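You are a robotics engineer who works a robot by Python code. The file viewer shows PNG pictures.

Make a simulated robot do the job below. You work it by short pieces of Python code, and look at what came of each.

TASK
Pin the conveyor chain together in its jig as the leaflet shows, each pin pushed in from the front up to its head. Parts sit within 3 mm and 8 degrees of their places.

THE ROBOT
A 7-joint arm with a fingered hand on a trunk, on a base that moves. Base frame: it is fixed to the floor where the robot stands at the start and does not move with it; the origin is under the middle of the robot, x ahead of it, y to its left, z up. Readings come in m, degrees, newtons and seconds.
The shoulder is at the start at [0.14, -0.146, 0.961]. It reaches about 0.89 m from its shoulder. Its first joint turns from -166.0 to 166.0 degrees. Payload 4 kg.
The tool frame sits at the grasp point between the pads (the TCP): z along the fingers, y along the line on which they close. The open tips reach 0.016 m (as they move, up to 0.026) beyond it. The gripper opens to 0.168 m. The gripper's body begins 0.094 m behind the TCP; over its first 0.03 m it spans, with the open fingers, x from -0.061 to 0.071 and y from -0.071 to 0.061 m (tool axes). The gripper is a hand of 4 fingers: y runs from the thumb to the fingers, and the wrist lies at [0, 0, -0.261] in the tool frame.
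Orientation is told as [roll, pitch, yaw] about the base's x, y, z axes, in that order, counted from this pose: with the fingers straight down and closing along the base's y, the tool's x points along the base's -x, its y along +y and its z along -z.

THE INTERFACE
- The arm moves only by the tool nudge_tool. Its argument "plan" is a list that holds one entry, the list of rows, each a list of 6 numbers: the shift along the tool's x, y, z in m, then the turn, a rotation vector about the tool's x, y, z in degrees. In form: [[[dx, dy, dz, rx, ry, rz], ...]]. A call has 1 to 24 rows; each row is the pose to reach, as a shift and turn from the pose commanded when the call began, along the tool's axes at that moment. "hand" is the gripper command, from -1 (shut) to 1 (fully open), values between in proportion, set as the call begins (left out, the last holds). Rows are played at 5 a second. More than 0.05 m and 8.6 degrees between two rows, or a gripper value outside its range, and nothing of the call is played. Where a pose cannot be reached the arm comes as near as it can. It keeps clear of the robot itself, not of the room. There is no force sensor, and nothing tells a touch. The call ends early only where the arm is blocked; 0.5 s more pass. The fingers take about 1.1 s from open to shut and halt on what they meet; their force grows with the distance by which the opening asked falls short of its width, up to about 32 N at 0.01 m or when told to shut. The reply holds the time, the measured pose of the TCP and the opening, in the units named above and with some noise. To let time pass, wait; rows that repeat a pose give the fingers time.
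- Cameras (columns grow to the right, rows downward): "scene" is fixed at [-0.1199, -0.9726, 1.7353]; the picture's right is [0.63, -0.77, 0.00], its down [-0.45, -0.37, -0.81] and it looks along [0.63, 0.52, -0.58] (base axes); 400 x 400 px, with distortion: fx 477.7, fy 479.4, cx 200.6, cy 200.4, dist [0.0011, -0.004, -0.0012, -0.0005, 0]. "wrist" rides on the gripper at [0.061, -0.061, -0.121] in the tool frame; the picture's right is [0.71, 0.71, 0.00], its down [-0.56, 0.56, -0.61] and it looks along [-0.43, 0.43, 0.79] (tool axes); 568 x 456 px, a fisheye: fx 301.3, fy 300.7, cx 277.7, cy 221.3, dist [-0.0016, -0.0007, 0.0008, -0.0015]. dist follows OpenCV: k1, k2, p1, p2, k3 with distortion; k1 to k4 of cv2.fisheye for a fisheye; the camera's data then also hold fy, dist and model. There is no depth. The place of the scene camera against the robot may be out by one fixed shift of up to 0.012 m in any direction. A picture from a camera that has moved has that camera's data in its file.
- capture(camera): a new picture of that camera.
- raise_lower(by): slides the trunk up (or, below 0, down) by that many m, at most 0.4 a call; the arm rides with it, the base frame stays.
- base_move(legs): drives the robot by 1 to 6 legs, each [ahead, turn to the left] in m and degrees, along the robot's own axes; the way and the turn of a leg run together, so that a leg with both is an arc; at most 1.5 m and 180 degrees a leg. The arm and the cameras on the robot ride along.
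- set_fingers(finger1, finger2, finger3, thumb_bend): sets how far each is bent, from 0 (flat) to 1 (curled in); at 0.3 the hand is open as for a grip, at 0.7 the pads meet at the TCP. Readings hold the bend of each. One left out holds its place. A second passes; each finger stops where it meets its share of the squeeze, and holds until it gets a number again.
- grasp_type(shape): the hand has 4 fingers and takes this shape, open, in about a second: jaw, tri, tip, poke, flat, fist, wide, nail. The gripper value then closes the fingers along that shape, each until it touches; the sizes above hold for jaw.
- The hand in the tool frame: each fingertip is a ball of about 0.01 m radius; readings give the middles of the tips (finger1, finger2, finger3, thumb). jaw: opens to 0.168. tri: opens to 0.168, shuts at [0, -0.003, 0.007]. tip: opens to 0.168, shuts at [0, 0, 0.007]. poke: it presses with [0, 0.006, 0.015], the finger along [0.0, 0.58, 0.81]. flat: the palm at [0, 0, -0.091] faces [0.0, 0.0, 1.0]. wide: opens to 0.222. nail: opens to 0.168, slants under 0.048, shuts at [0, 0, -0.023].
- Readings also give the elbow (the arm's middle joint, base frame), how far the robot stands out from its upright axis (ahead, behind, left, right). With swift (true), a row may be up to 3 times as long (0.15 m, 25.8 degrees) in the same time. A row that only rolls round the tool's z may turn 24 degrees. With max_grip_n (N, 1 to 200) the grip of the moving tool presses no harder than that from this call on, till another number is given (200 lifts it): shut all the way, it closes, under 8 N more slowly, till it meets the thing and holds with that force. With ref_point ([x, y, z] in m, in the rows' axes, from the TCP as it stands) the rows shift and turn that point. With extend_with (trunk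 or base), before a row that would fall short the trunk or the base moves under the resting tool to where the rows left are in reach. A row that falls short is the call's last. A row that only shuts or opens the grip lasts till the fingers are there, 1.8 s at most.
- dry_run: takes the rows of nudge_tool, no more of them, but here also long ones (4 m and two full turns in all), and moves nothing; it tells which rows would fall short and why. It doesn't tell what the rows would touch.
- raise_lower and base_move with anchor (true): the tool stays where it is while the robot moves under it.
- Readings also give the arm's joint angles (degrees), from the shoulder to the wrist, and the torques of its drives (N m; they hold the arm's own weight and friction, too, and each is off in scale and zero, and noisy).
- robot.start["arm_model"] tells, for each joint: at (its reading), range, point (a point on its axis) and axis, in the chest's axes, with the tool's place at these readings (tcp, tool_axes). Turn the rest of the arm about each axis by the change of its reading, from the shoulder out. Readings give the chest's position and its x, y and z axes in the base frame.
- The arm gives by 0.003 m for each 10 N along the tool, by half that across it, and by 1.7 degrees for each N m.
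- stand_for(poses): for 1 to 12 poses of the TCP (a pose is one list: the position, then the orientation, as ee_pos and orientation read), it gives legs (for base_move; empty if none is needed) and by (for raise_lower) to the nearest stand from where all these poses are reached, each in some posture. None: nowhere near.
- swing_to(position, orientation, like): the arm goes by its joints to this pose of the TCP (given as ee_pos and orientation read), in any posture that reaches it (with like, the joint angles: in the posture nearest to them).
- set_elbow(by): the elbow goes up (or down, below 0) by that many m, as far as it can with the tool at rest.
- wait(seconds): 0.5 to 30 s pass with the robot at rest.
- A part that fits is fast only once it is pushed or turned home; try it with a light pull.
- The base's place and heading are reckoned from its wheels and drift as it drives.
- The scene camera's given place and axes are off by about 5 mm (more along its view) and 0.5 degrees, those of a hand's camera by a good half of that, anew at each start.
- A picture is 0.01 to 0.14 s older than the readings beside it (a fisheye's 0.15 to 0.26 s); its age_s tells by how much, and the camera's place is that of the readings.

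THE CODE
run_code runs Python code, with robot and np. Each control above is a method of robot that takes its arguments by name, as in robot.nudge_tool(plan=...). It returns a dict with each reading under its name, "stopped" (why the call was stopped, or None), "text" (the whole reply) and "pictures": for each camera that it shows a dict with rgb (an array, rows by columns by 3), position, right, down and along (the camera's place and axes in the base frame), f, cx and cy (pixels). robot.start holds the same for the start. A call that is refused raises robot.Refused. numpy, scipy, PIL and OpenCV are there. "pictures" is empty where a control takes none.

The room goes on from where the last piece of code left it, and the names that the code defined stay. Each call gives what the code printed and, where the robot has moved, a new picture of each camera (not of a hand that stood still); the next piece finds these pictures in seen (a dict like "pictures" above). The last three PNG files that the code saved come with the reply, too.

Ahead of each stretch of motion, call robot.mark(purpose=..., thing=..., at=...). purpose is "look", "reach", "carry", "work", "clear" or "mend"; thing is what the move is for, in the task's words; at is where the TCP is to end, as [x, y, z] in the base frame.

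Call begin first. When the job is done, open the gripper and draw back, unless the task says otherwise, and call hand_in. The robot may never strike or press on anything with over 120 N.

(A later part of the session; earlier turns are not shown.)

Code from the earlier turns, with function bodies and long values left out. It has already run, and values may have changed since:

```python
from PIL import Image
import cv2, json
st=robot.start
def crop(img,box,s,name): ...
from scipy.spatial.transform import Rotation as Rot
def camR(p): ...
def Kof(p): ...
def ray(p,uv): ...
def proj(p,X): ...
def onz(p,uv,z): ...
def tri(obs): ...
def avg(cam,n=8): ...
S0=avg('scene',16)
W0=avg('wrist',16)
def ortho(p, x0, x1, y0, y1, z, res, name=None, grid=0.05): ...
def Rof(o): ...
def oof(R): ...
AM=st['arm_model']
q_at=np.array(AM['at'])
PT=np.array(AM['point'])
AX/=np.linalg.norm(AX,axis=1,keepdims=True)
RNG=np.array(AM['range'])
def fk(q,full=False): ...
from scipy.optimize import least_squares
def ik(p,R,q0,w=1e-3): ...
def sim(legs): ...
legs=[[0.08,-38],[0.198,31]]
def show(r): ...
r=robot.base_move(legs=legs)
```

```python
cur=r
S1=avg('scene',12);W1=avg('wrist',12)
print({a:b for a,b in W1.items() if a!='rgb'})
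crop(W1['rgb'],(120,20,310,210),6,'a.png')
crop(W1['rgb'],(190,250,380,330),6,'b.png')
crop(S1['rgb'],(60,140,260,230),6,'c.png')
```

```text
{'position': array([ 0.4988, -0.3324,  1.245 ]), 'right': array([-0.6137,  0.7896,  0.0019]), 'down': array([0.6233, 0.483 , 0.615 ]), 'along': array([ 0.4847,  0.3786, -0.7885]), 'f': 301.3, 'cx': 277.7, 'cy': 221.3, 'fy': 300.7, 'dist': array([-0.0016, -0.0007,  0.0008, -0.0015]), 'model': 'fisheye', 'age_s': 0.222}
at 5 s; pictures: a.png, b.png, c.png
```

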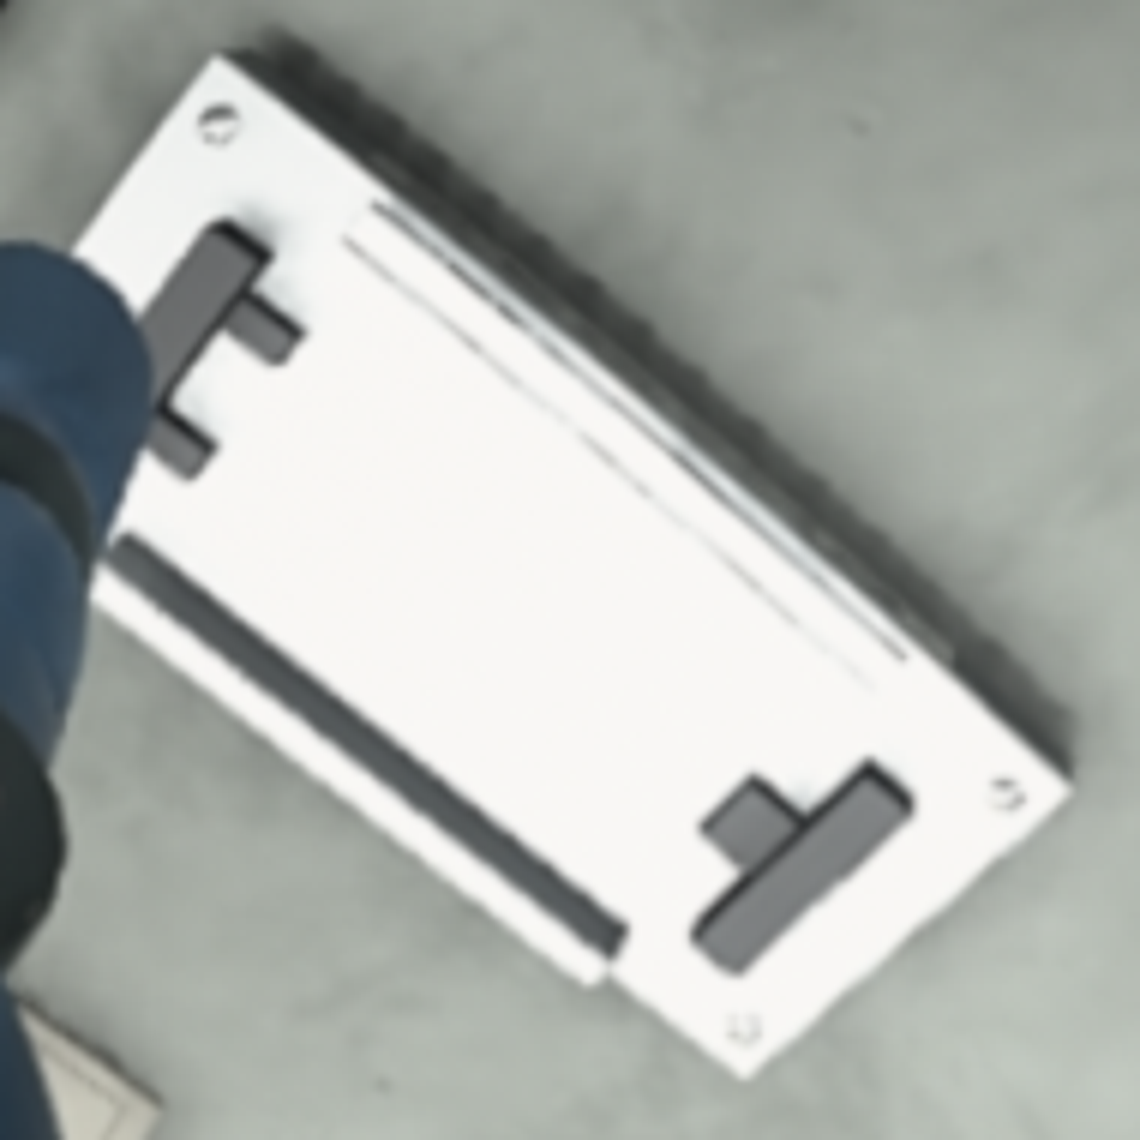

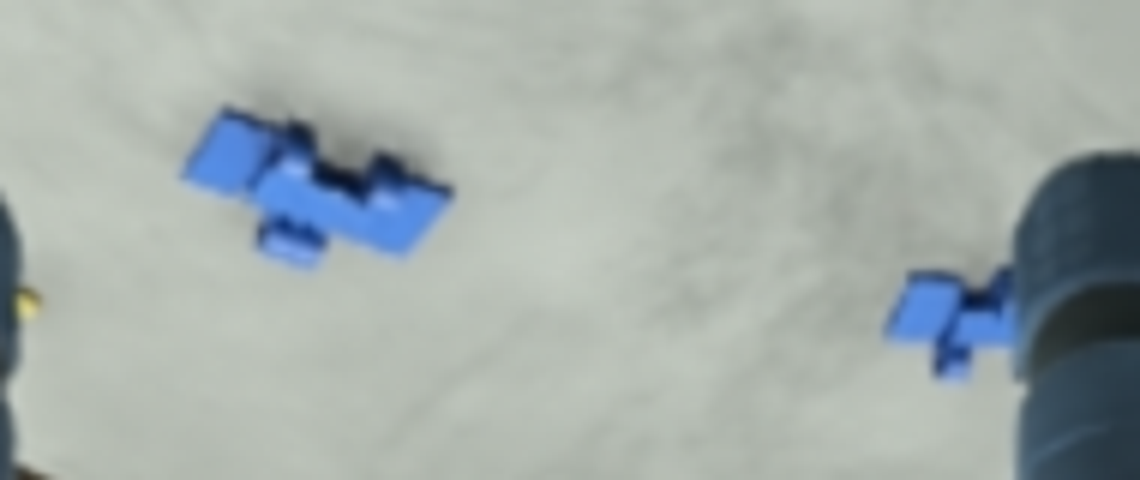

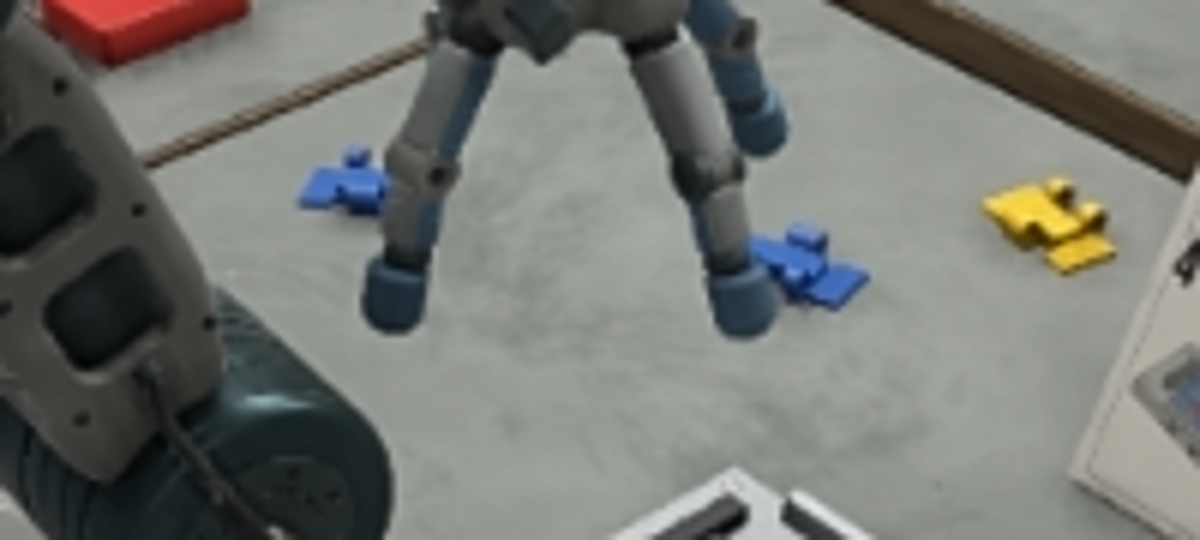

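```python
def px(box,s,u,v): return (box[0]+(u+.5)/s-.5, box[1]+(v+.5)/s-.5)
bs=(140,200);bw=(120,20)
pairs={'FR':((527,553),(217,54)),'FL':((97,243),(1075,790)),'BL':((297,124),(745,1082)),
'holeFR':((526,520),(218,124)),'holeFL':((135,236),(1007,795)),'fenceLtop_back':((368,150),(592,988)),'fenceLtop_front':((354,166),(612,960)),
'TblockFL':((183,219),(914,808)),'TblockBL':((292,155),(737,975))}
for k,(a,b) in pairs.items():
    print(k,tri([(S0,px(bs,7,*a)),(W1,px(bw,6,*b))]))
ortho(W1,0.55,0.76,-0.5,-0.17,0.87,0.0003,'a.png',0.02)
ortho(W1,0.8,0.95,-0.2,-0.03,0.86,0.0003,'b.png',0.02)
```

```text
FR (array([ 0.5822, -0.4497,  0.8702]), [array([ 1.2, -0.6]), array([ 2.5, -1.3])])
FL (array([ 0.6176, -0.1986,  0.8599]), [array([ 0.9, -0. ]), array([ 1.9, -0.2])])
BL (array([ 0.7255, -0.2152,  0.8674]), [array([ 1.3, -0.6]), array([ 2.6, -1.3])])
holeFR (array([ 0.594 , -0.4405,  0.8725]), [array([ 1.3, -0.7]), array([ 2.8, -1.4])])
holeFL (array([ 0.6265, -0.212 ,  0.8651]), [array([ 0.9, -0.1]), array([ 1.9, -0.3])])
fenceLtop_back (array([ 0.7142, -0.2645,  0.885 ]), [array([ 1.3, -0.8]), array([ 2.8, -1.7])])
fenceLtop_front (array([ 0.707 , -0.2636,  0.8808]), [array([ 1.5, -0.9]), array([ 3.1, -1.8])])
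TblockFL (array([ 0.6372, -0.2299,  0.8769]), [array([ 1.1, -0.2]), array([ 2.3, -0.6])])
TblockBL (array([ 0.6955, -0.2377,  0.8792]), [array([ 1. , -0.4]), array([ 2.1, -1. ])])
at 5 s; pictures: a.png, b.png
```

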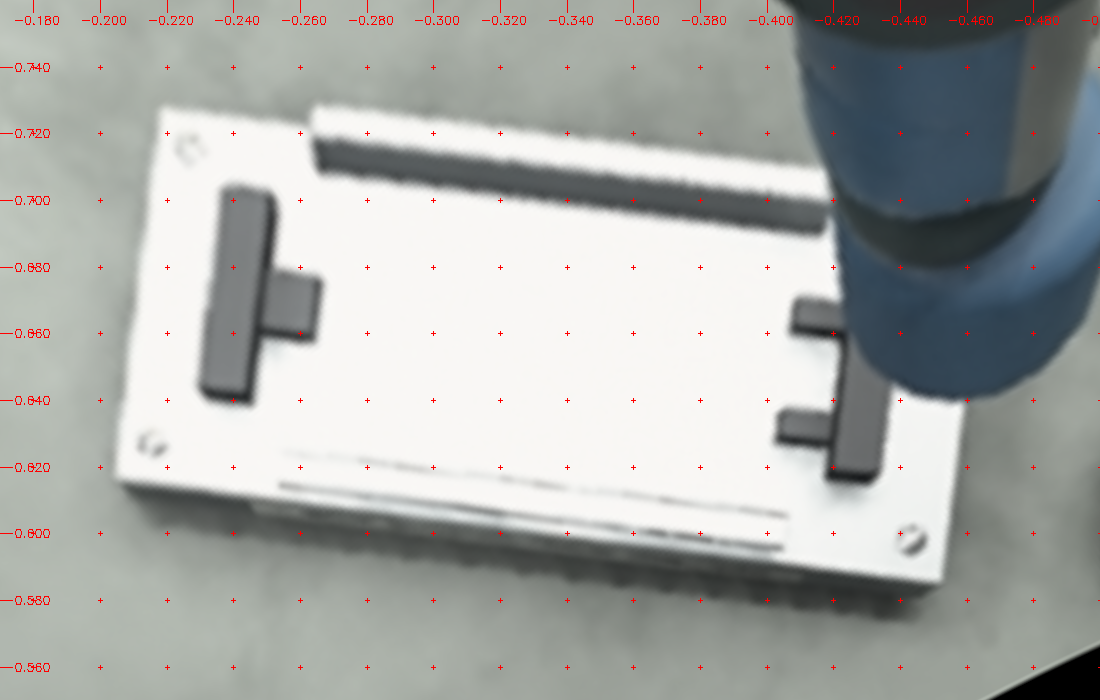

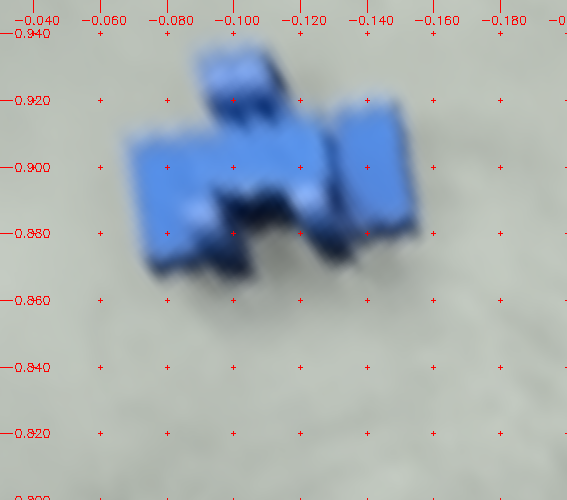

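```python
from scipy.spatial.transform import Slerp
# camera mount as given, from the same readings
pw=cur['pictures']['wrist']; Rm=Rof(cur['orientation']); 
print('cam in tool',Rm.T@(pw['position']-np.array(cur['ee_pos'])), (camR(pw)@Rm).round(4))
ps=[robot.capture(camera='wrist')['pictures']['wrist'] for i in range(6)]
print(np.array([np.r_[q['position'],q['along']] for q in ps]))
CMD={'p':np.array(cur['ee_pos'],float),'R':Rof(cur['orientation'])}
def rows_for(poses):
    out=[]
    for p,R in poses:
        out.append([float(v) for v in np.r_[CMD['R'].T@(p-CMD['p']),np.degrees(Rot.from_matrix(CMD['R'].T@R).as_rotvec())]])
    return out
def path(wps,step=0.035,astep=7.5,ease=True,nmin=1):
    # wps: list of (p,R); smooth timing along the polyline from the commanded pose
    P=[CMD['p']]+[np.array(w[0],float) for w in wps]; Rs=[CMD['R']]+[w[1] for w in wps]
    L=[max(np.linalg.norm(P[i+1]-P[i])/step,np.degrees(Rot.from_matrix(Rs[i].T@Rs[i+1]).magnitude())/astep,1e-6) for i in range(len(wps))]
    c=np.r_[0,np.cumsum(L)]; T=c[-1]
    n=max(nmin,int(np.ceil(T+(1.0 if ease and T>1 else 0))))
    w=np.ones(n)
    if ease and n>2: w[0]=w[-1]=0.5
    s=np.cumsum(w)/w.sum()*T
    sl=Slerp(c,Rot.from_matrix(np.array(Rs)))
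    return [(np.array([np.interp(min(t,T),c,[q[k] for q in P]) for k in range(3)]),sl(min(t,T)).as_matrix()) for t in s]
LOG=[]
def play(poses,quiet=False,**kw):
    global cur
    for i in range(0,len(poses),24):
        part=poses[i:i+24]
        r=robot.nudge_tool(plan=[rows_for(part)],**kw); cur=r
        CMD['p'],CMD['R']=part[-1][0].copy(),part[-1][1].copy()
        LOG.append((CMD['p'].copy(),CMD['R'].copy(),r['ee_pos'],r['orientation']))
        if r['stopped']: print('STOPPED',r['text']); break
    if not quiet:
        show(r); print('cmd',CMD['p'],oof(CMD['R']).round(2),'err mm',((np.array(r['ee_pos'])-CMD['p'])*1e3).round(1))
    return r
def dry(poses): print(robot.dry_run(plan=[rows_for(poses[:24])])['text'])
pp=path([([0.80,-0.16,1.02],Rof([0,0,3])),([0.885,-0.112,0.935],Rof([0,0,7]))]); print(len(pp)); dry(pp)
```

```text
Traceback (most recent call last):
  File "code10", line 4, in <module>
    pw=cur['pictures']['wrist']; Rm=Rof(cur['orientation']);
       ~~~~~~~~~~~~~~~^^^^^^^^^
KeyError: 'wrist'
at 5 s; pictures: none, as the robot has not moved
```

```python
from scipy.spatial.transform import Slerp
pw=W1; Rm=Rof(cur['orientation']); 
print('cam in tool',Rm.T@(pw['position']-np.array(cur['ee_pos'])), (camR(pw)@Rm).round(4))
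pw=st['pictures']['wrist']; Rm=Rof(st['orientation']); 
print('cam in tool',Rm.T@(pw['position']-np.array(st['ee_pos'])), (camR(pw)@Rm).round(4))
ps=[robot.capture(camera='wrist')['pictures']['wrist'] for i in range(6)]
print(np.array([np.r_[q['position'],q['along']] for q in ps]))
CMD={'p':np.array(cur['ee_pos'],float),'R':Rof(cur['orientation'])}
def rows_for(poses):
    out=[]
    for p,R in poses:
        out.append([float(v) for v in np.r_[CMD['R'].T@(p-CMD['p']),np.degrees(Rot.from_matrix(CMD['R'].T@R).as_rotvec())]])
    return out
def path(wps,step=0.035,astep=7.5,ease=True,nmin=1):
    # wps: list of (p,R); smooth timing along the polyline from the commanded pose
    P=[CMD['p']]+[np.array(w[0],float) for w in wps]; Rs=[CMD['R']]+[w[1] for w in wps]
    L=[max(np.linalg.norm(P[i+1]-P[i])/step,np.degrees(Rot.from_matrix(Rs[i].T@Rs[i+1]).magnitude())/astep,1e-6) for i in range(len(wps))]
    c=np.r_[0,np.cumsum(L)]; T=c[-1]
    n=max(nmin,int(np.ceil(T+(1.0 if ease and T>1 else 0))))
    w=np.ones(n)
    if ease and n>2: w[0]=w[-1]=0.5
    s=np.cumsum(w)/w.sum()*T
    sl=Slerp(c,Rot.from_matrix(np.array(Rs)))
    return [(np.array([np.interp(min(t,T),c,[q[k] for q in P]) for k in range(3)]),sl(min(t,T)).as_matrix()) for t in s]
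LOG=[]
def play(poses,quiet=False,**kw):
    global cur
    for i in range(0,len(poses),24):
        part=poses[i:i+24]
        r=robot.nudge_tool(plan=[rows_for(part)],**kw); cur=r
        CMD['p'],CMD['R']=part[-1][0].copy(),part[-1][1].copy()
        LOG.append((CMD['p'].copy(),CMD['R'].copy(),r['ee_pos'],r['orientation']))
        if r['stopped']: print('STOPPED',r['text']); break
    if not quiet:
        show(r); print('cmd',CMD['p'],oof(CMD['R']).round(2),'err mm',((np.array(r['ee_pos'])-CMD['p'])*1e3).round(1))
    return r
def dry(poses): print(robot.dry_run(plan=[rows_for(poses[:24])])['text'])
pp=path([([0.80,-0.16,1.02],Rof([0,0,3])),([0.885,-0.112,0.935],Rof([0,0,7]))]); print(len(pp)); dry(pp)
```

```text
cam in tool [ 0.0624 -0.0623 -0.1211] [[ 0.7091  0.7052  0.0006]
 [-0.5558  0.5594 -0.615 ]
 [-0.434   0.4357  0.7885]]
cam in tool [ 0.061  -0.0602 -0.1204] [[ 0.7049  0.7093 -0.0005]
 [-0.5607  0.5568 -0.6128]
 [-0.4345  0.4322  0.7903]]
[[ 0.4988 -0.3324  1.245   0.4847  0.3786 -0.7885]
 [ 0.4988 -0.3324  1.245   0.4847  0.3786 -0.7885]
 [ 0.4988 -0.3324  1.245   0.4847  0.3786 -0.7885]
 [ 0.4988 -0.3324  1.245   0.4847  0.3786 -0.7885]
 [ 0.4988 -0.3324  1.245   0.4847  0.3786 -0.7885]
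 [ 0.4988 -0.3324  1.245   0.4847  0.3786 -0.7885]]
13
every row is in reach
fingertips at the last pose, as now bent (base frame): [[0.792, -0.123, 0.929], [0.873, -0.019, 0.929], [0.977, -0.1, 0.929], [0.896, -0.204, 0.929]]
at 5 s; pictures: scene, wrist
```

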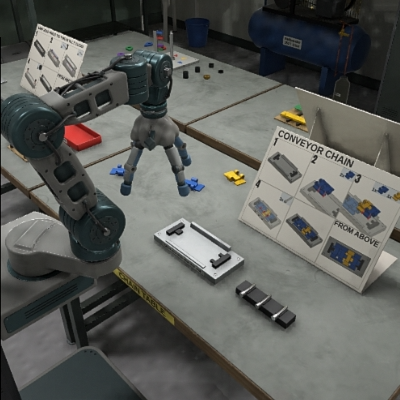

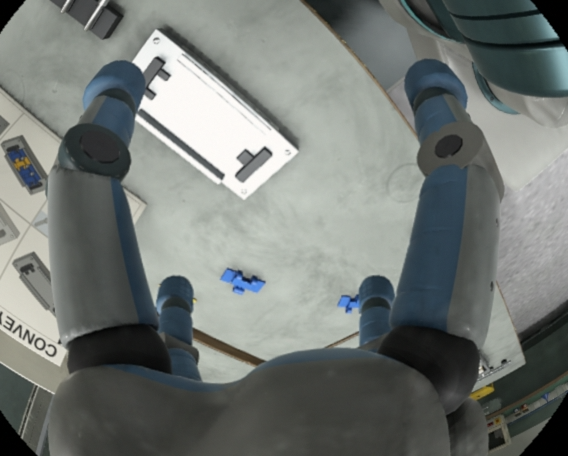

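```python
CT=np.array([0.061,-0.061,-0.121])
_a=np.array([-0.434,0.434,0.7895]);_a/=np.linalg.norm(_a);_r=np.array([1,1,0])/2**.5
CRT=np.array([_r,np.cross(_a,_r),_a])
def tcp_of(p):
    M=camR(p).T@CRT; U,_,V=np.linalg.svd(M); R=U@V
    return p['position']-R@CT,R
p_,R_=tcp_of(W1); print(p_,oof(R_))
CMD['p'],CMD['R']=(p_+np.array(cur['ee_pos']))/2,R_
robot.mark(purpose='reach',thing='first blue link',at=[0.885,-0.112,0.935])
r=robot.grasp_type(shape='tip'); show(r)
play(path([([0.80,-0.16,1.02],Rof([0,0,3])),([0.885,-0.112,0.935],Rof([0,0,7]))]),hand=0.3)
W2=avg('wrist');S2=avg('scene')
p_,R_=tcp_of(W2); print(p_,oof(R_))
crop(W2['rgb'],(180,70,380,270),5,'a.png')
crop(S2['rgb'],(130,80,270,220),7,'b.png')
```

```text
[ 0.5669 -0.2792  1.1241] [ 0.1408  0.012  -7.1444]
{'stopped': None, 'clock': 6.1, 'ee_pos': [0.568, -0.2783, 1.124], 'orientation': [0.1, 0.1, -7.3], 'grip_width': 0.1678, 'bend': [0.07, 0.3, 0.07, 0.3], 'fingertips': [[0.1204, -0.0003, -0.0105], [0.0008, 0.0928, 0.0067], [-0.1209, 0.0001, -0.0099], [0.0005, -0.0931, 0.0066]], 'joint angles': [60.9, -55.6, -27.1, 117.3, -21.8, 89.8, -73.5], 'joint torques': [0.02, 0.35, -2.17, -5.81, 0.09, 0.07, 0.08], 'robot x, y, heading': [0.2514, -0.1009, -7.3], 'chest position': [0.2512, -0.1034, 1.1002], 'trunk travel left (down, up)': [-0.585, 0.005]}
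{'stopped': None, 'clock': 9.7, 'ee_pos': [0.8861, -0.1115, 0.9356], 'orientation': [0.0, 0.0, 7.2], 'grip_width': 0.1096, 'bend': [0.04, 0.44, 0.04, 0.44], 'fingertips': [[0.1241, 0.0, -0.0127], [-0.0004, 0.0643, 0.0071], [-0.1242, -0.0013, -0.0132], [0.0001, -0.0638, 0.0062]], 'joint angles': [21.6, -39.1, 32.0, 87.3, 0.2, 60.7, -86.9], 'joint torques': [-0.48, 0.65, -13.62, -5.83, 0.01, 0.16, 0.06], 'robot x, y, heading': [0.2514, -0.1009, -7.2], 'chest position': [0.2513, -0.1034, 1.1007], 'trunk travel left (down, up)': [-0.585, 0.005]}
cmd [ 0.885 -0.112  0.935] [0. 0. 7.] err mm [1.1 0.5 0.6]
[ 0.8862 -0.1127  0.9348] [-0.0744 -0.1115  7.1456]
at 10 s; pictures: scene, wrist, a.png, b.png
```

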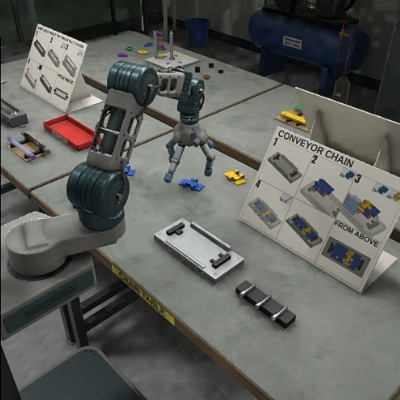

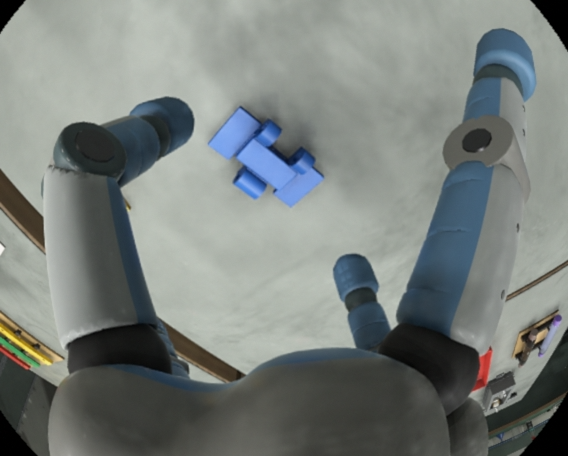

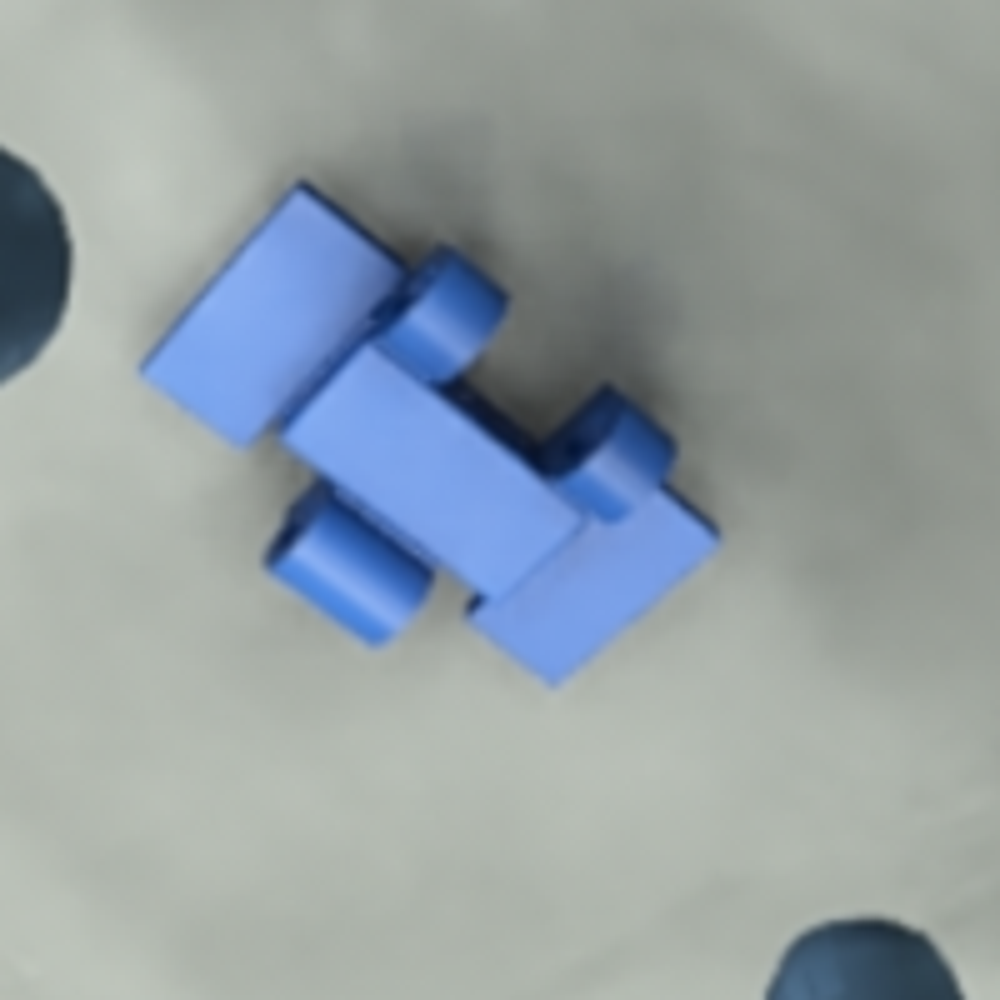

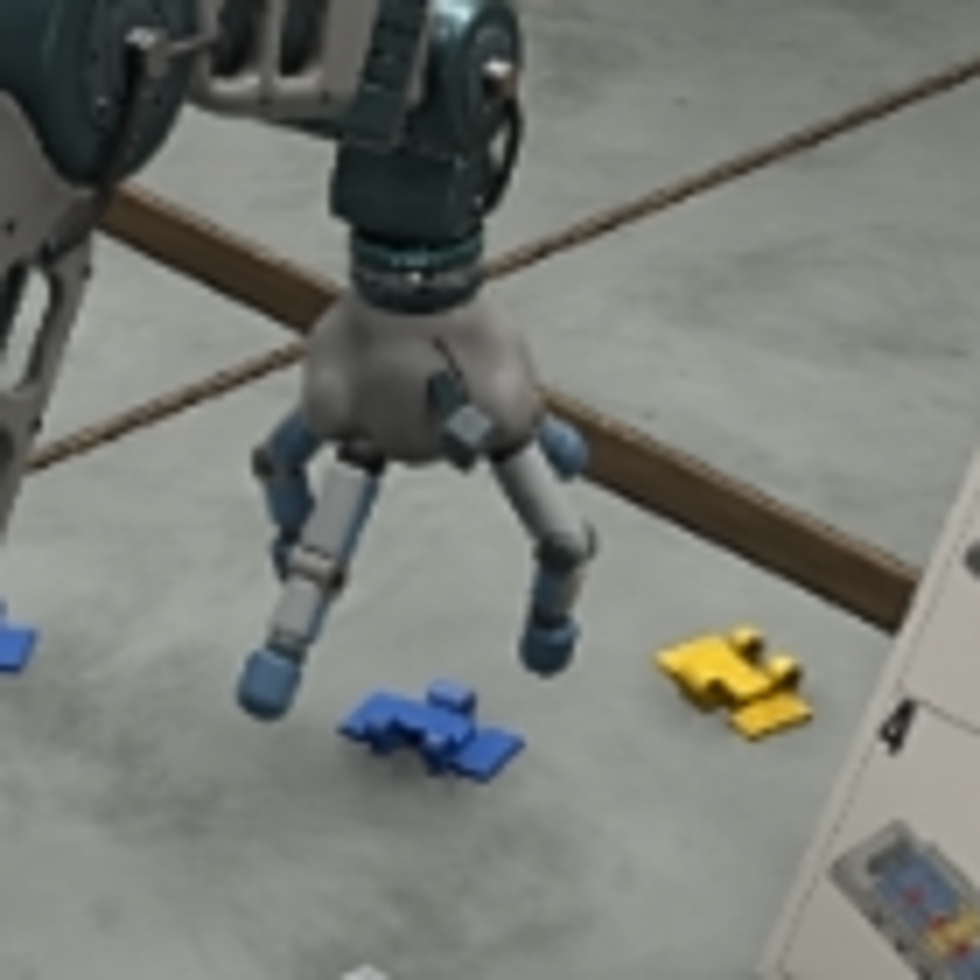

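```python
def Rz(a): return Rot.from_euler('z',a,degrees=True).as_matrix()
b=(180,70)
o2=[(301,188),(142,370),(243,447),(722,542),(555,688),(468,614),(368,344),(283,435),(493,598),(585,515)]
o2=np.array([px(b,5,*u) for u in o2])
o1=np.array([px((190,250),6,*u) for u in [(226,112),(181,178),(453,196),(405,260)]])
def model(v):
    x,y,z,a,W,Lw,B,Lb,dh,Bi=v
    M=np.array([[-Lw,-W,0],[Lw,-W,0],[Lw,-Bi,0],[-Lw,W,0],[Lw,W,0],[Lw,Bi,0],[-Lb,-B,dh],[Lb,-B,dh],[Lb,B,dh],[-Lb,B,dh]])
    return M@Rz(a).T+[x,y,z]
def f(v):
    X=model(v); return np.r_[(proj(W2,X)-o2).ravel(),(proj(W1,X[[0,1,3,4]])-o1).ravel()]
s=least_squares(f,[0.89,-0.11,0.858,7,0.04,0.018,0.02,0.01,0.01,0.02],x_scale=[.001]*3+[1]+[.001]*6); print(s.x,s.fun.round(2))
crop(W2['rgb'],(200,95,335,215),9,'a.png')
crop(W2['rgb'],(100,70,220,190),8,'b.png')
```

```text
[ 0.9006 -0.1073  0.8546  9.5326  0.0417  0.0184  0.0205  0.0096  0.007   0.0224] [-0.28 -0.28 -0.19  0.1   0.04  0.05 -0.46 -0.08 -0.21 -0.71 -0.36  0.58  0.65 -0.36  0.22  0.02  0.43  0.07 -0.14  0.38 -0.56  0.38  0.25  0.27
  0.49  0.21  0.48 -0.44]
at 10 s; pictures: a.png, b.png
```

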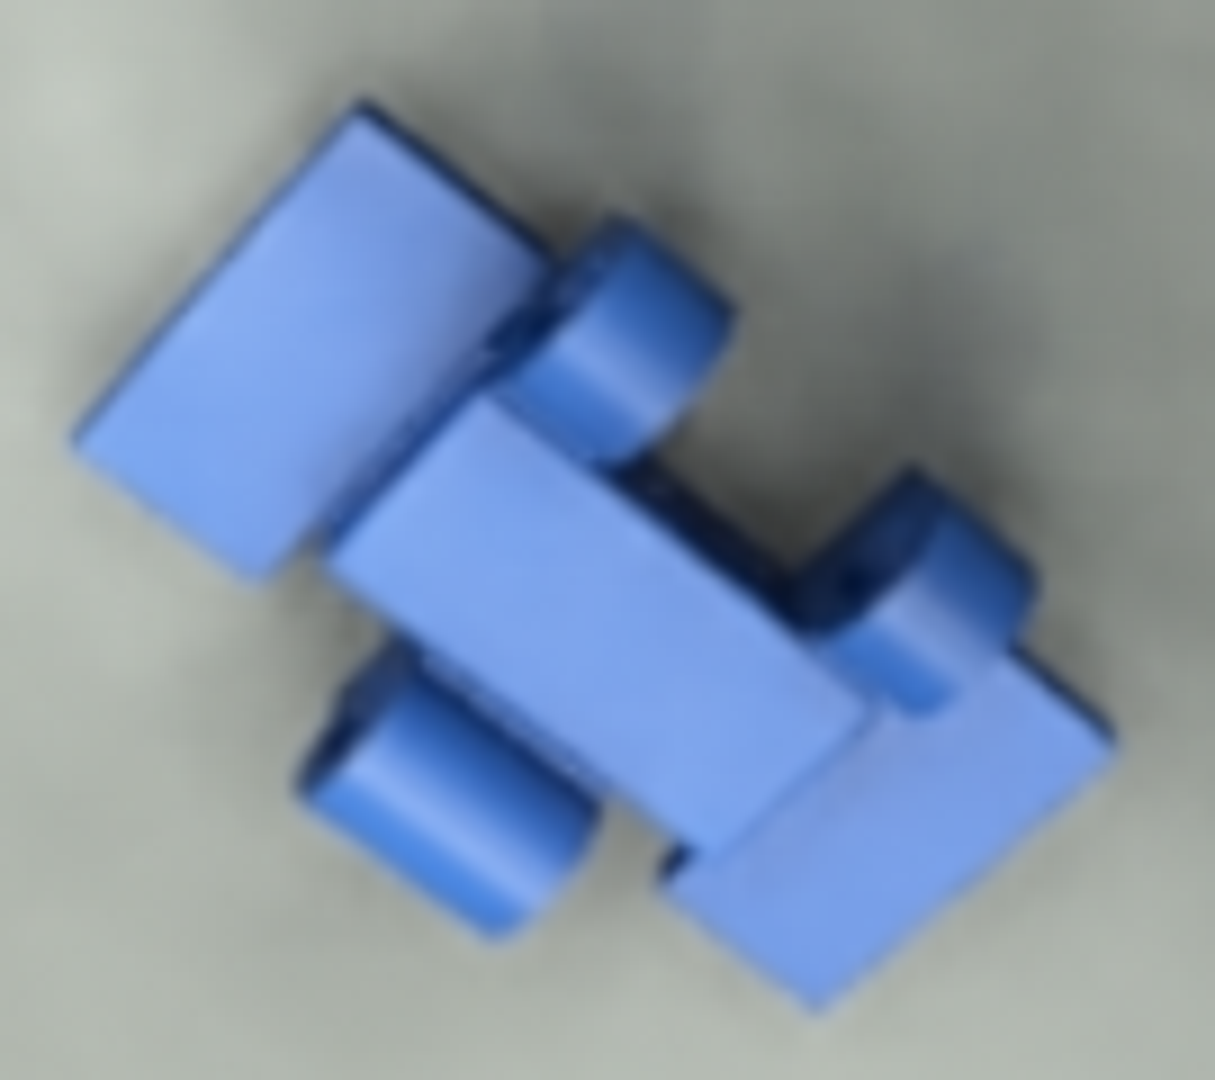

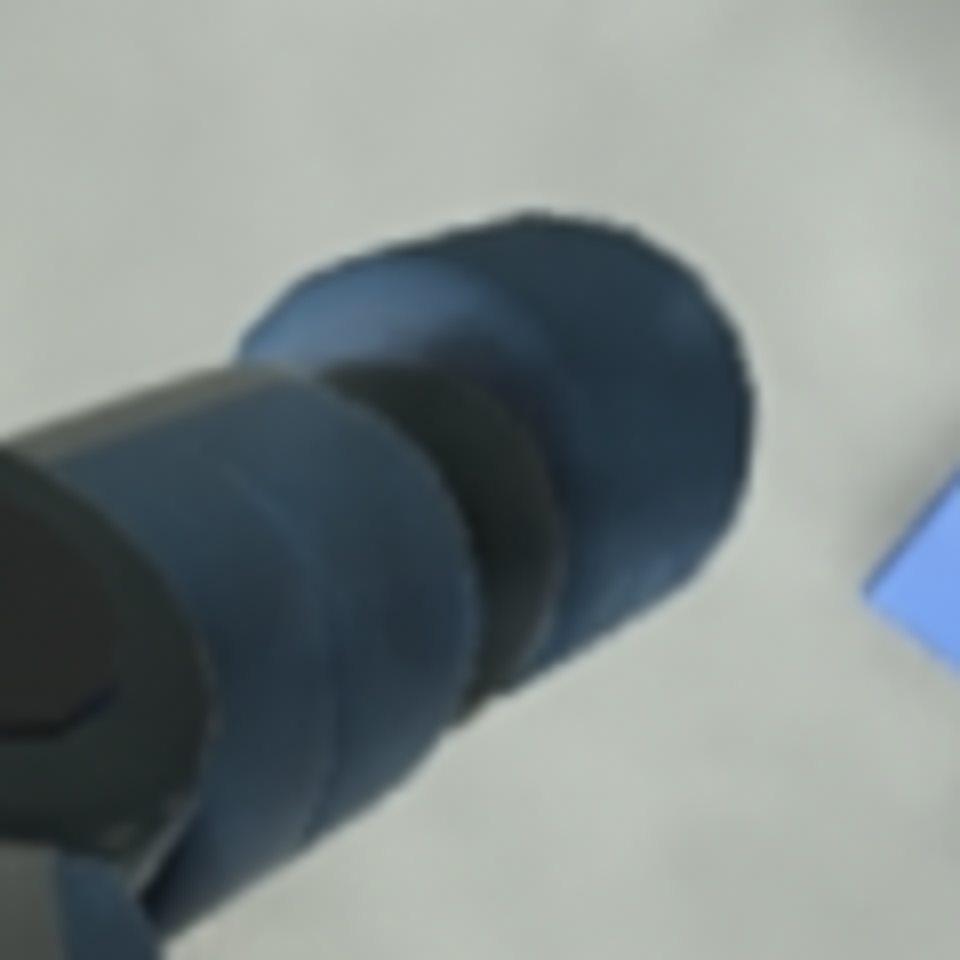

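```python
from scipy.ndimage import map_coordinates, gaussian_filter
# primitives in local frame: ('b',lo,hi) box ; ('c',(x,z),r,y0,y1) cylinder along local y ; ('h',...) hole rim only
def prim_edges(pr,camloc,ds=0.0015,ref=None):
    out=[]
    if pr[0]=='b':
        lo,hi=np.array(pr[1]),np.array(pr[2]); lo0,hi0=(np.array(ref[1]),np.array(ref[2]))
        for ax in range(3):
            n=max(2,int(abs(hi0[ax]-lo0[ax])/ds)); t=(np.arange(n)+.5)/n
            t=t[(t*abs(hi0[ax]-lo0[ax])>0.0008)&((1-t)*abs(hi0[ax]-lo0[ax])>0.0008)]
            o=[a for a in range(3) if a!=ax]
            for i in(0,1):
                for j in(0,1):
                    P=np.zeros((len(t),3));P[:,ax]=lo[ax]+t*(hi[ax]-lo[ax]);P[:,o[0]]=(lo,hi)[i][o[0]];P[:,o[1]]=(lo,hi)[j][o[1]]
                    T=np.zeros_like(P);T[:,ax]=1;out.append(np.c_[P,T])
    else:
        (cx,cz),r,y0,y1=pr[1:5]
        n=max(10,int(2*np.pi*ref[2]/ds));a=np.arange(n)*2*np.pi/n
        for y in (y0,y1):
            out.append(np.c_[cx+r*np.cos(a),np.full(n,y),cz+r*np.sin(a),-np.sin(a),np.zeros(n),np.cos(a)])
        if pr[0]=='c':
            d=np.array([camloc[0]-cx,camloc[2]-cz]);D=np.linalg.norm(d);a0=np.arctan2(d[1],d[0]);da=np.arccos(min(1,r/D))
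            n=max(2,int(abs(ref[4]-ref[3])/ds));t=(np.arange(n)+.5)/n
            for a in(a0+da,a0-da):
                out.append(np.c_[np.full(n,cx+r*np.cos(a)),y0+t*(y1-y0),np.full(n,cz+r*np.sin(a)),np.zeros(n),np.ones(n),np.zeros(n)])
    return np.vstack(out)
def hits(pr,P,C,eps=0.00015):
    D=C-P
    if pr[0]=='h': return np.zeros(len(P),bool)
    with np.errstate(all='ignore'):
        if pr[0]=='b':
            lo=np.minimum(pr[1],pr[2])+eps;hi=np.maximum(pr[1],pr[2])-eps
            t1=(lo-P)/D;t2=(hi-P)/D
            tn=np.nanmax(np.minimum(t1,t2),1);tf=np.nanmin(np.maximum(t1,t2),1)
            return (tn<tf)&(tf>0)&(tn<1)
        (cx,cz),r,y0,y1=pr[1:5];r=r-eps
        ox=P[:,0]-cx;oz=P[:,2]-cz;A=D[:,0]**2+D[:,2]**2;B=ox*D[:,0]+oz*D[:,2];Cc=ox**2+oz**2-r*r
        di=B*B-A*Cc;sq=np.sqrt(np.maximum(di,0));ta=(-B-sq)/A;tb=(-B+sq)/A
        t1=(min(y0,y1)+eps-P[:,1])/D[:,1];t2=(max(y0,y1)-eps-P[:,1])/D[:,1]
        tn=np.maximum(ta,np.minimum(t1,t2));tf=np.minimum(tb,np.maximum(t1,t2))
        return (di>0)&(tn<tf)&(tf>0)&(tn<1)
def scene_edges(objs,p,refs=None,ds=0.0015):
    E=[]
    for k,(R,t,prs) in enumerate(objs):
        cl=R.T@(p['position']-t)
        e=np.vstack([prim_edges(pr,cl,ds,(refs[k][2][i] if refs else pr)) for i,pr in enumerate(prs)])
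        E.append(np.c_[e[:,:3]@R.T+t,e[:,3:]@R.T,np.full(len(e),k)])
    return np.vstack(E)
def visible(objs,p,E):
    v=np.ones(len(E),bool)
    for R,t,prs in objs:
        Pl=(E[:,:3]-t)@R;cl=R.T@(p['position']-t)
        for pr in prs: v&=~hits(pr,Pl,cl)
    return v
def overlay(p,objs,box,s,name,extra=None,gamma=1.0):
    src=255*(np.clip(np.asarray(p['rgb'],float),0,255)/255)**gamma
    im=np.array(Image.fromarray(src.astype(np.uint8)).crop(box).resize(((box[2]-box[0])*s,(box[3]-box[1])*s),Image.BICUBIC))
    if objs:
        E=scene_edges(objs,p,ds=0.001);E=E[visible(objs,p,E)];uv=proj(p,E[:,:3])
        for (u,v),k in zip(uv,E[:,6]): cv2.circle(im,(int(round((u-box[0]+.5)*s-.5)),int(round((v-box[1]+.5)*s-.5))),1,[(255,0,0),(0,200,0),(255,0,255),(255,128,0),(0,255,255)][int(k)%5],-1)
    if extra is not None:
        for u,v in proj(p,extra): cv2.drawMarker(im,(int(round((u-box[0]+.5)*s-.5)),int(round((v-box[1]+.5)*s-.5))),(255,255,0),cv2.MARKER_CROSS,12,1)
    Image.fromarray(im).save(name)
def find_edges(p,uv,nrm,rng,thr):
    if 'sm' not in p: p['sm']=[gaussian_filter(np.asarray(p['rgb'],float)[...,c],0.4) for c in range(3)]
    ts=np.arange(-rng-.5,rng+.51,0.25)
    U=uv[:,None,:]+ts[None,:,None]*nrm[:,None,:]
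    I=np.stack([map_coordinates(c,[U[...,1],U[...,0]],order=3,mode='nearest') for c in p['sm']],-1)
    G=np.linalg.norm(I[:,4:]-I[:,:-4],axis=-1);tg=ts[2:-2]
    pk=np.zeros_like(G,bool);pk[:,1:-1]=(G[:,1:-1]>=G[:,:-2])&(G[:,1:-1]>G[:,2:])
    sc=np.where(pk,G*np.exp(-0.5*(tg/(0.7*rng))**2),0);j=np.clip(sc.argmax(1),1,len(tg)-2);i=np.arange(len(uv))
    a,b,c=G[i,j-1],G[i,j],G[i,j+1]
    off=tg[j]+0.25*np.clip(0.5*(a-c)/np.minimum(a-2*b+c,-1e-9),-1,1)
    return off,(sc.max(1)>0)&(b>thr),b
def edgefit(build,v0,scale,prior=None,rngs=(3,2,1.5,1.25),thr=10,masks=None,use=None,ds=0.0015,verbose=True):
    # build(v)-> list of (picture, objs)
    v=np.array(v0,float);scale=np.array(scale,float);v00=v.copy()
    for rng in rngs:
        views=build(v);data=[]
        for n,(p,objs) in enumerate(views):
            E=scene_edges(objs,p,ds=ds);m=visible(objs,p,E)
            if use is not None: m&=use(n,E)
            uv=proj(p,E[:,:3]);tn=proj(p,E[:,:3]+1e-4*E[:,3:6])-uv;tn/=np.linalg.norm(tn,axis=1,keepdims=True)+1e-12
            nr=np.c_[-tn[:,1],tn[:,0]];H,Wd=p['rgb'].shape[:2]
            m&=(uv[:,0]>3)&(uv[:,0]<Wd-4)&(uv[:,1]>3)&(uv[:,1]<H-4)
            if p.get('mask') is not None: m&=~p['mask'][np.clip(uv[:,1].round().astype(int),0,H-1),np.clip(uv[:,0].round().astype(int),0,Wd-1)]
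            idx=np.where(m)[0];off,ok,g=find_edges(p,uv[idx],nr[idx],rng,thr);idx=idx[ok]
            data.append((idx,uv[idx]+off[ok,None]*nr[idx],nr[idx],np.minimum(1,g[ok]/30)*p.get('w',1),objs))
        def f(u):
            res=[]
            for (p,objs),(idx,tg,nr,w,refs) in zip(build(u),data):
                E=scene_edges(objs,p,refs,ds)[idx]; res.append(w*((proj(p,E[:,:3])-tg)*nr).sum(1))
            if prior is not None: res.append(0.3*(u-v00)/np.array(prior))
            return np.concatenate(res)
        s=least_squares(f,v,x_scale=scale,loss='soft_l1',f_scale=0.3,diff_step=None,max_nfev=15);v=s.x
    if verbose: print('n',[len(d[0]) for d in data],'rms px',np.sqrt(np.mean(s.fun**2)).round(3),'med',np.median(abs(s.fun)).round(3))
    return v
LK=dict(W=.0417,Lw=.0184,tw=.003,Bi=.0222,B=.0205,Lb=.0096,hb=.0105,P2=.019,hk=.011,rk=.0085,Ks=.0105,Kf=.0115)
def linkprims(d):
    g=lambda k:d[k]
    W,Lw,tw,Bi,B,Lb,hb,P2,hk,rk,Ks,Kf=[d[k] for k in('W','Lw','tw','Bi','B','Lb','hb','P2','hk','rk','Ks','Kf')]
    return [('b',(-Lw,Bi,0),(Lw,W,tw)),('b',(-Lw,-W,0),(Lw,-Bi,tw)),('b',(-Lb,-B,0),(Lb,B,hb)),
            ('c',(P2,hk),rk,-Ks,Ks),('c',(-P2,hk),rk,Kf,B),('c',(-P2,hk),rk,-B,-Kf)]
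keys=list(LK)
def build(v):
    o=[(Rz(v[3]),v[:3],linkprims(dict(zip(keys,v[4:]))))]
    return [(W2,o),(W1,o)]
v0=[0.9006,-0.1073,0.8516,9.5]+[LK[k] for k in keys]
overlay(W2,build(np.array(v0))[0][1],(200,95,335,215),8,'a.png')
v=edgefit(build,v0,[.001]*3+[1]+[.001]*12,prior=[.01]*3+[5]+[.003]*12,rngs=(4,3,2,1.5,1.25))
print(v[:4],{k:round(x*1e3,2) for k,x in zip(keys,v[4:])})
overlay(W2,build(v)[0][1],(200,95,335,215),8,'b.png')
overlay(W1,build(v)[0][1],(210,258,275,302),14,'c.png')
```

```text
n [437, 397] rms px 0.472 med 0.324
[ 0.9022 -0.1059  0.8499  9.7316] {'W': np.float64(42.29), 'Lw': np.float64(19.09), 'tw': np.float64(1.19), 'Bi': np.float64(22.92), 'B': np.float64(21.56), 'Lb': np.float64(10.08), 'hb': np.float64(8.5), 'P2': np.float64(19.22), 'hk': np.float64(7.57), 'rk': np.float64(8.91), 'Ks': np.float64(10.36), 'Kf': np.float64(10.96)}
at 10 s; pictures: a.png, b.png, c.png
```

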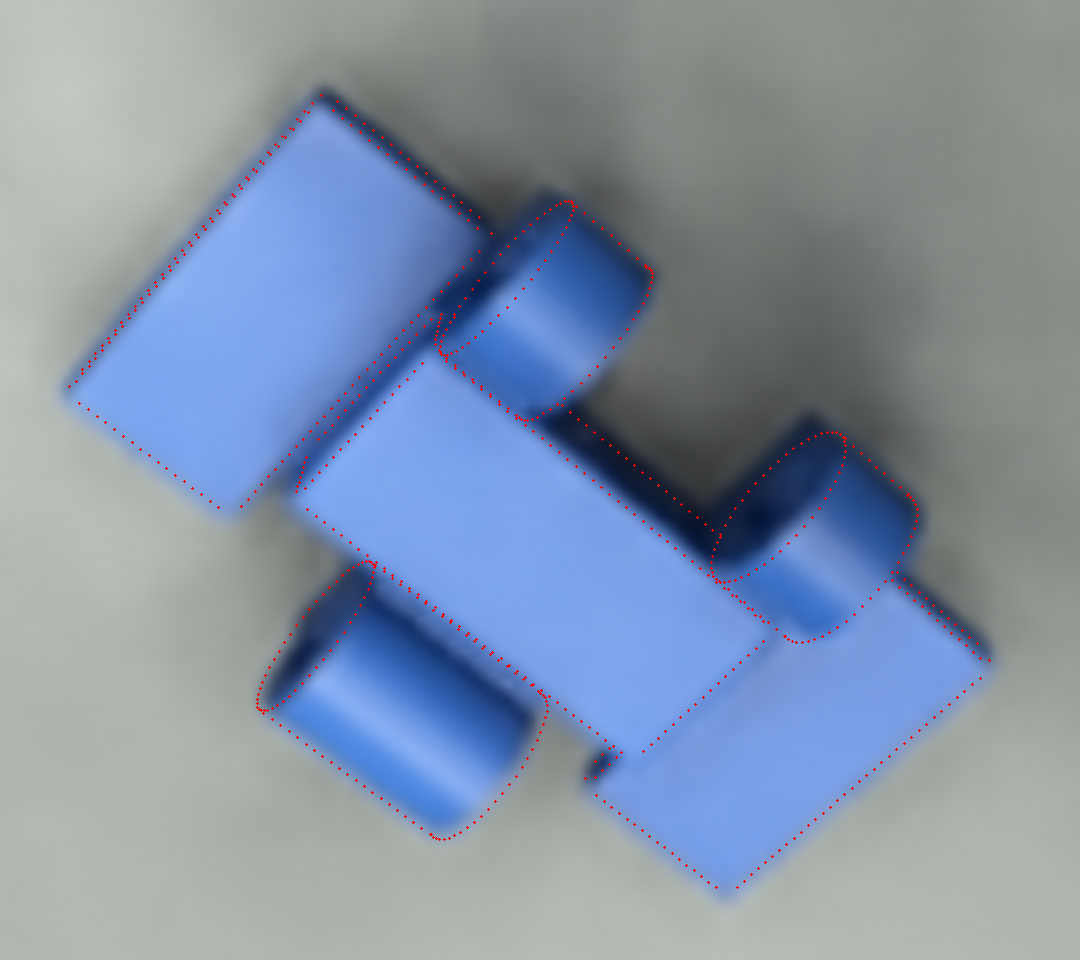

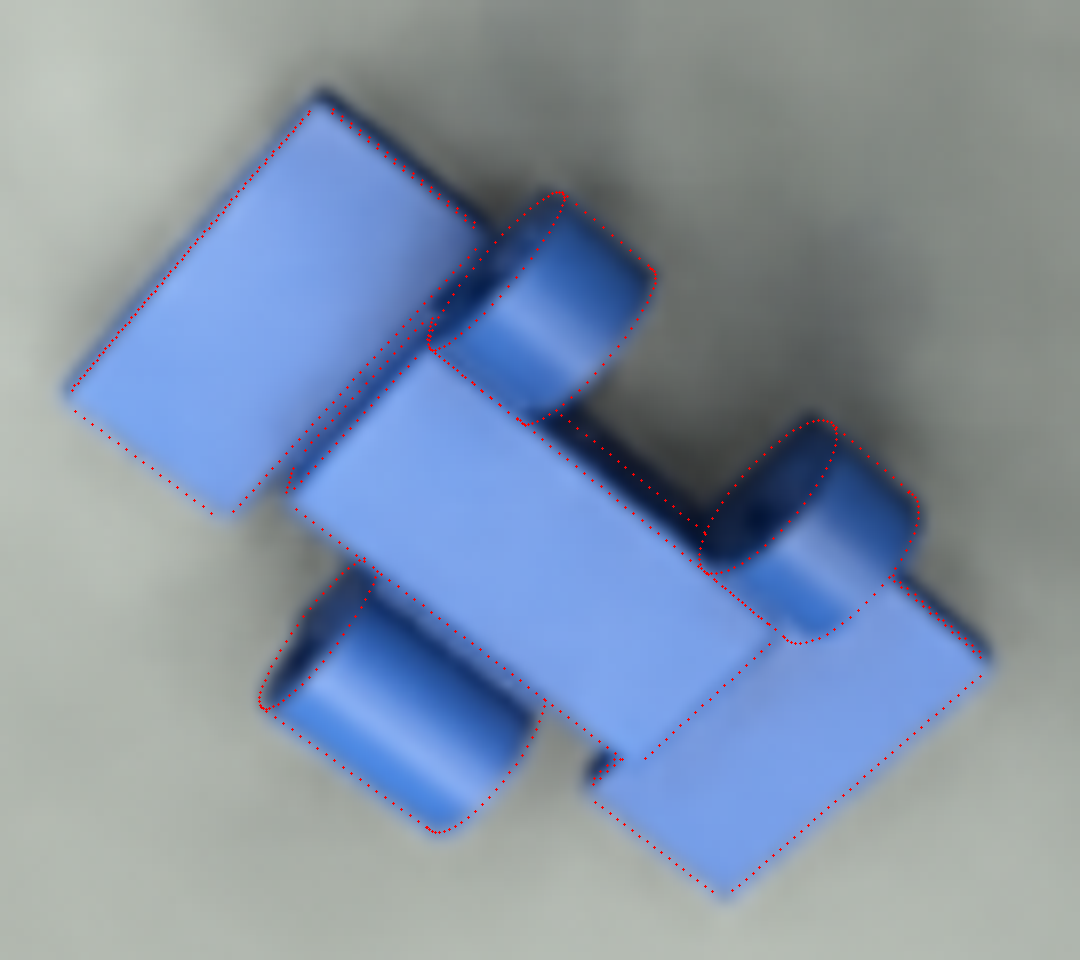

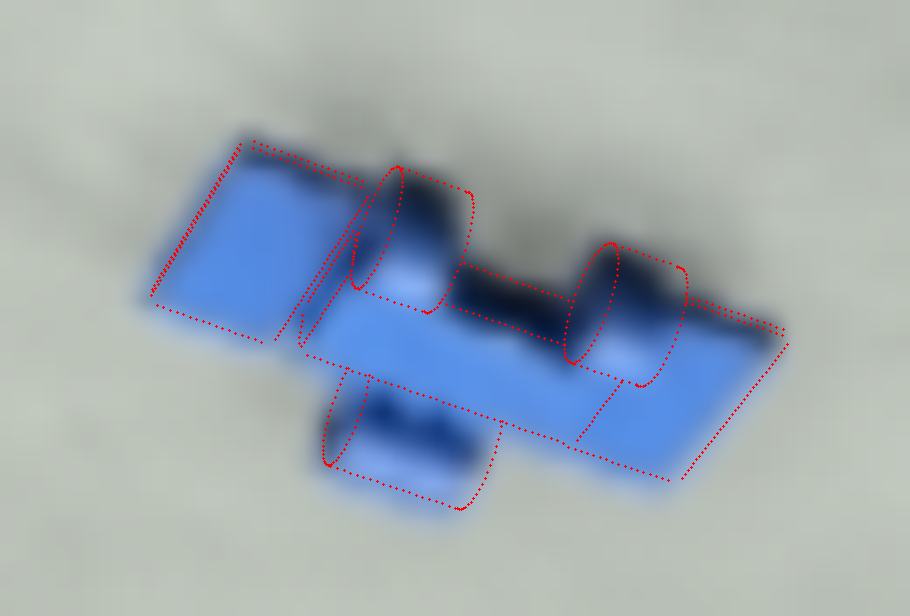

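```python
def tile(items,name,s=5):
    ims=[np.array(Image.fromarray(np.clip(255*(np.clip(np.asarray(p['rgb'],float),0,255)/255)**0.7,0,255).astype(np.uint8)).crop(b).resize(((b[2]-b[0])*s,(b[3]-b[1])*s),Image.BICUBIC)) for p,b in items]
    n=len(ims);c=3;r_=(n+c-1)//c;h=max(i.shape[0] for i in ims);w=max(i.shape[1] for i in ims)
    T=np.zeros((r_*h,c*w,3),np.uint8)
    for k,i in enumerate(ims):T[k//c*h:k//c*h+i.shape[0],k%c*w:k%c*w+i.shape[1]]=i
    Image.fromarray(T).save(name)
TB=[(W1,(75,50,155,130)),(W1,(395,50,475,130)),(W1,(135,260,215,340)),(W1,(335,260,415,340)),(W2,(120,80,200,160)),(W2,(315,240,395,320))]
tile(TB,'a.png')
crop(S2['rgb'],(155,140,225,190),14,'b.png')
crop(S0['rgb'],(0,165,95,250),11,'c.png')
```

```text
at 10 s; pictures: a.png, b.png, c.png
```

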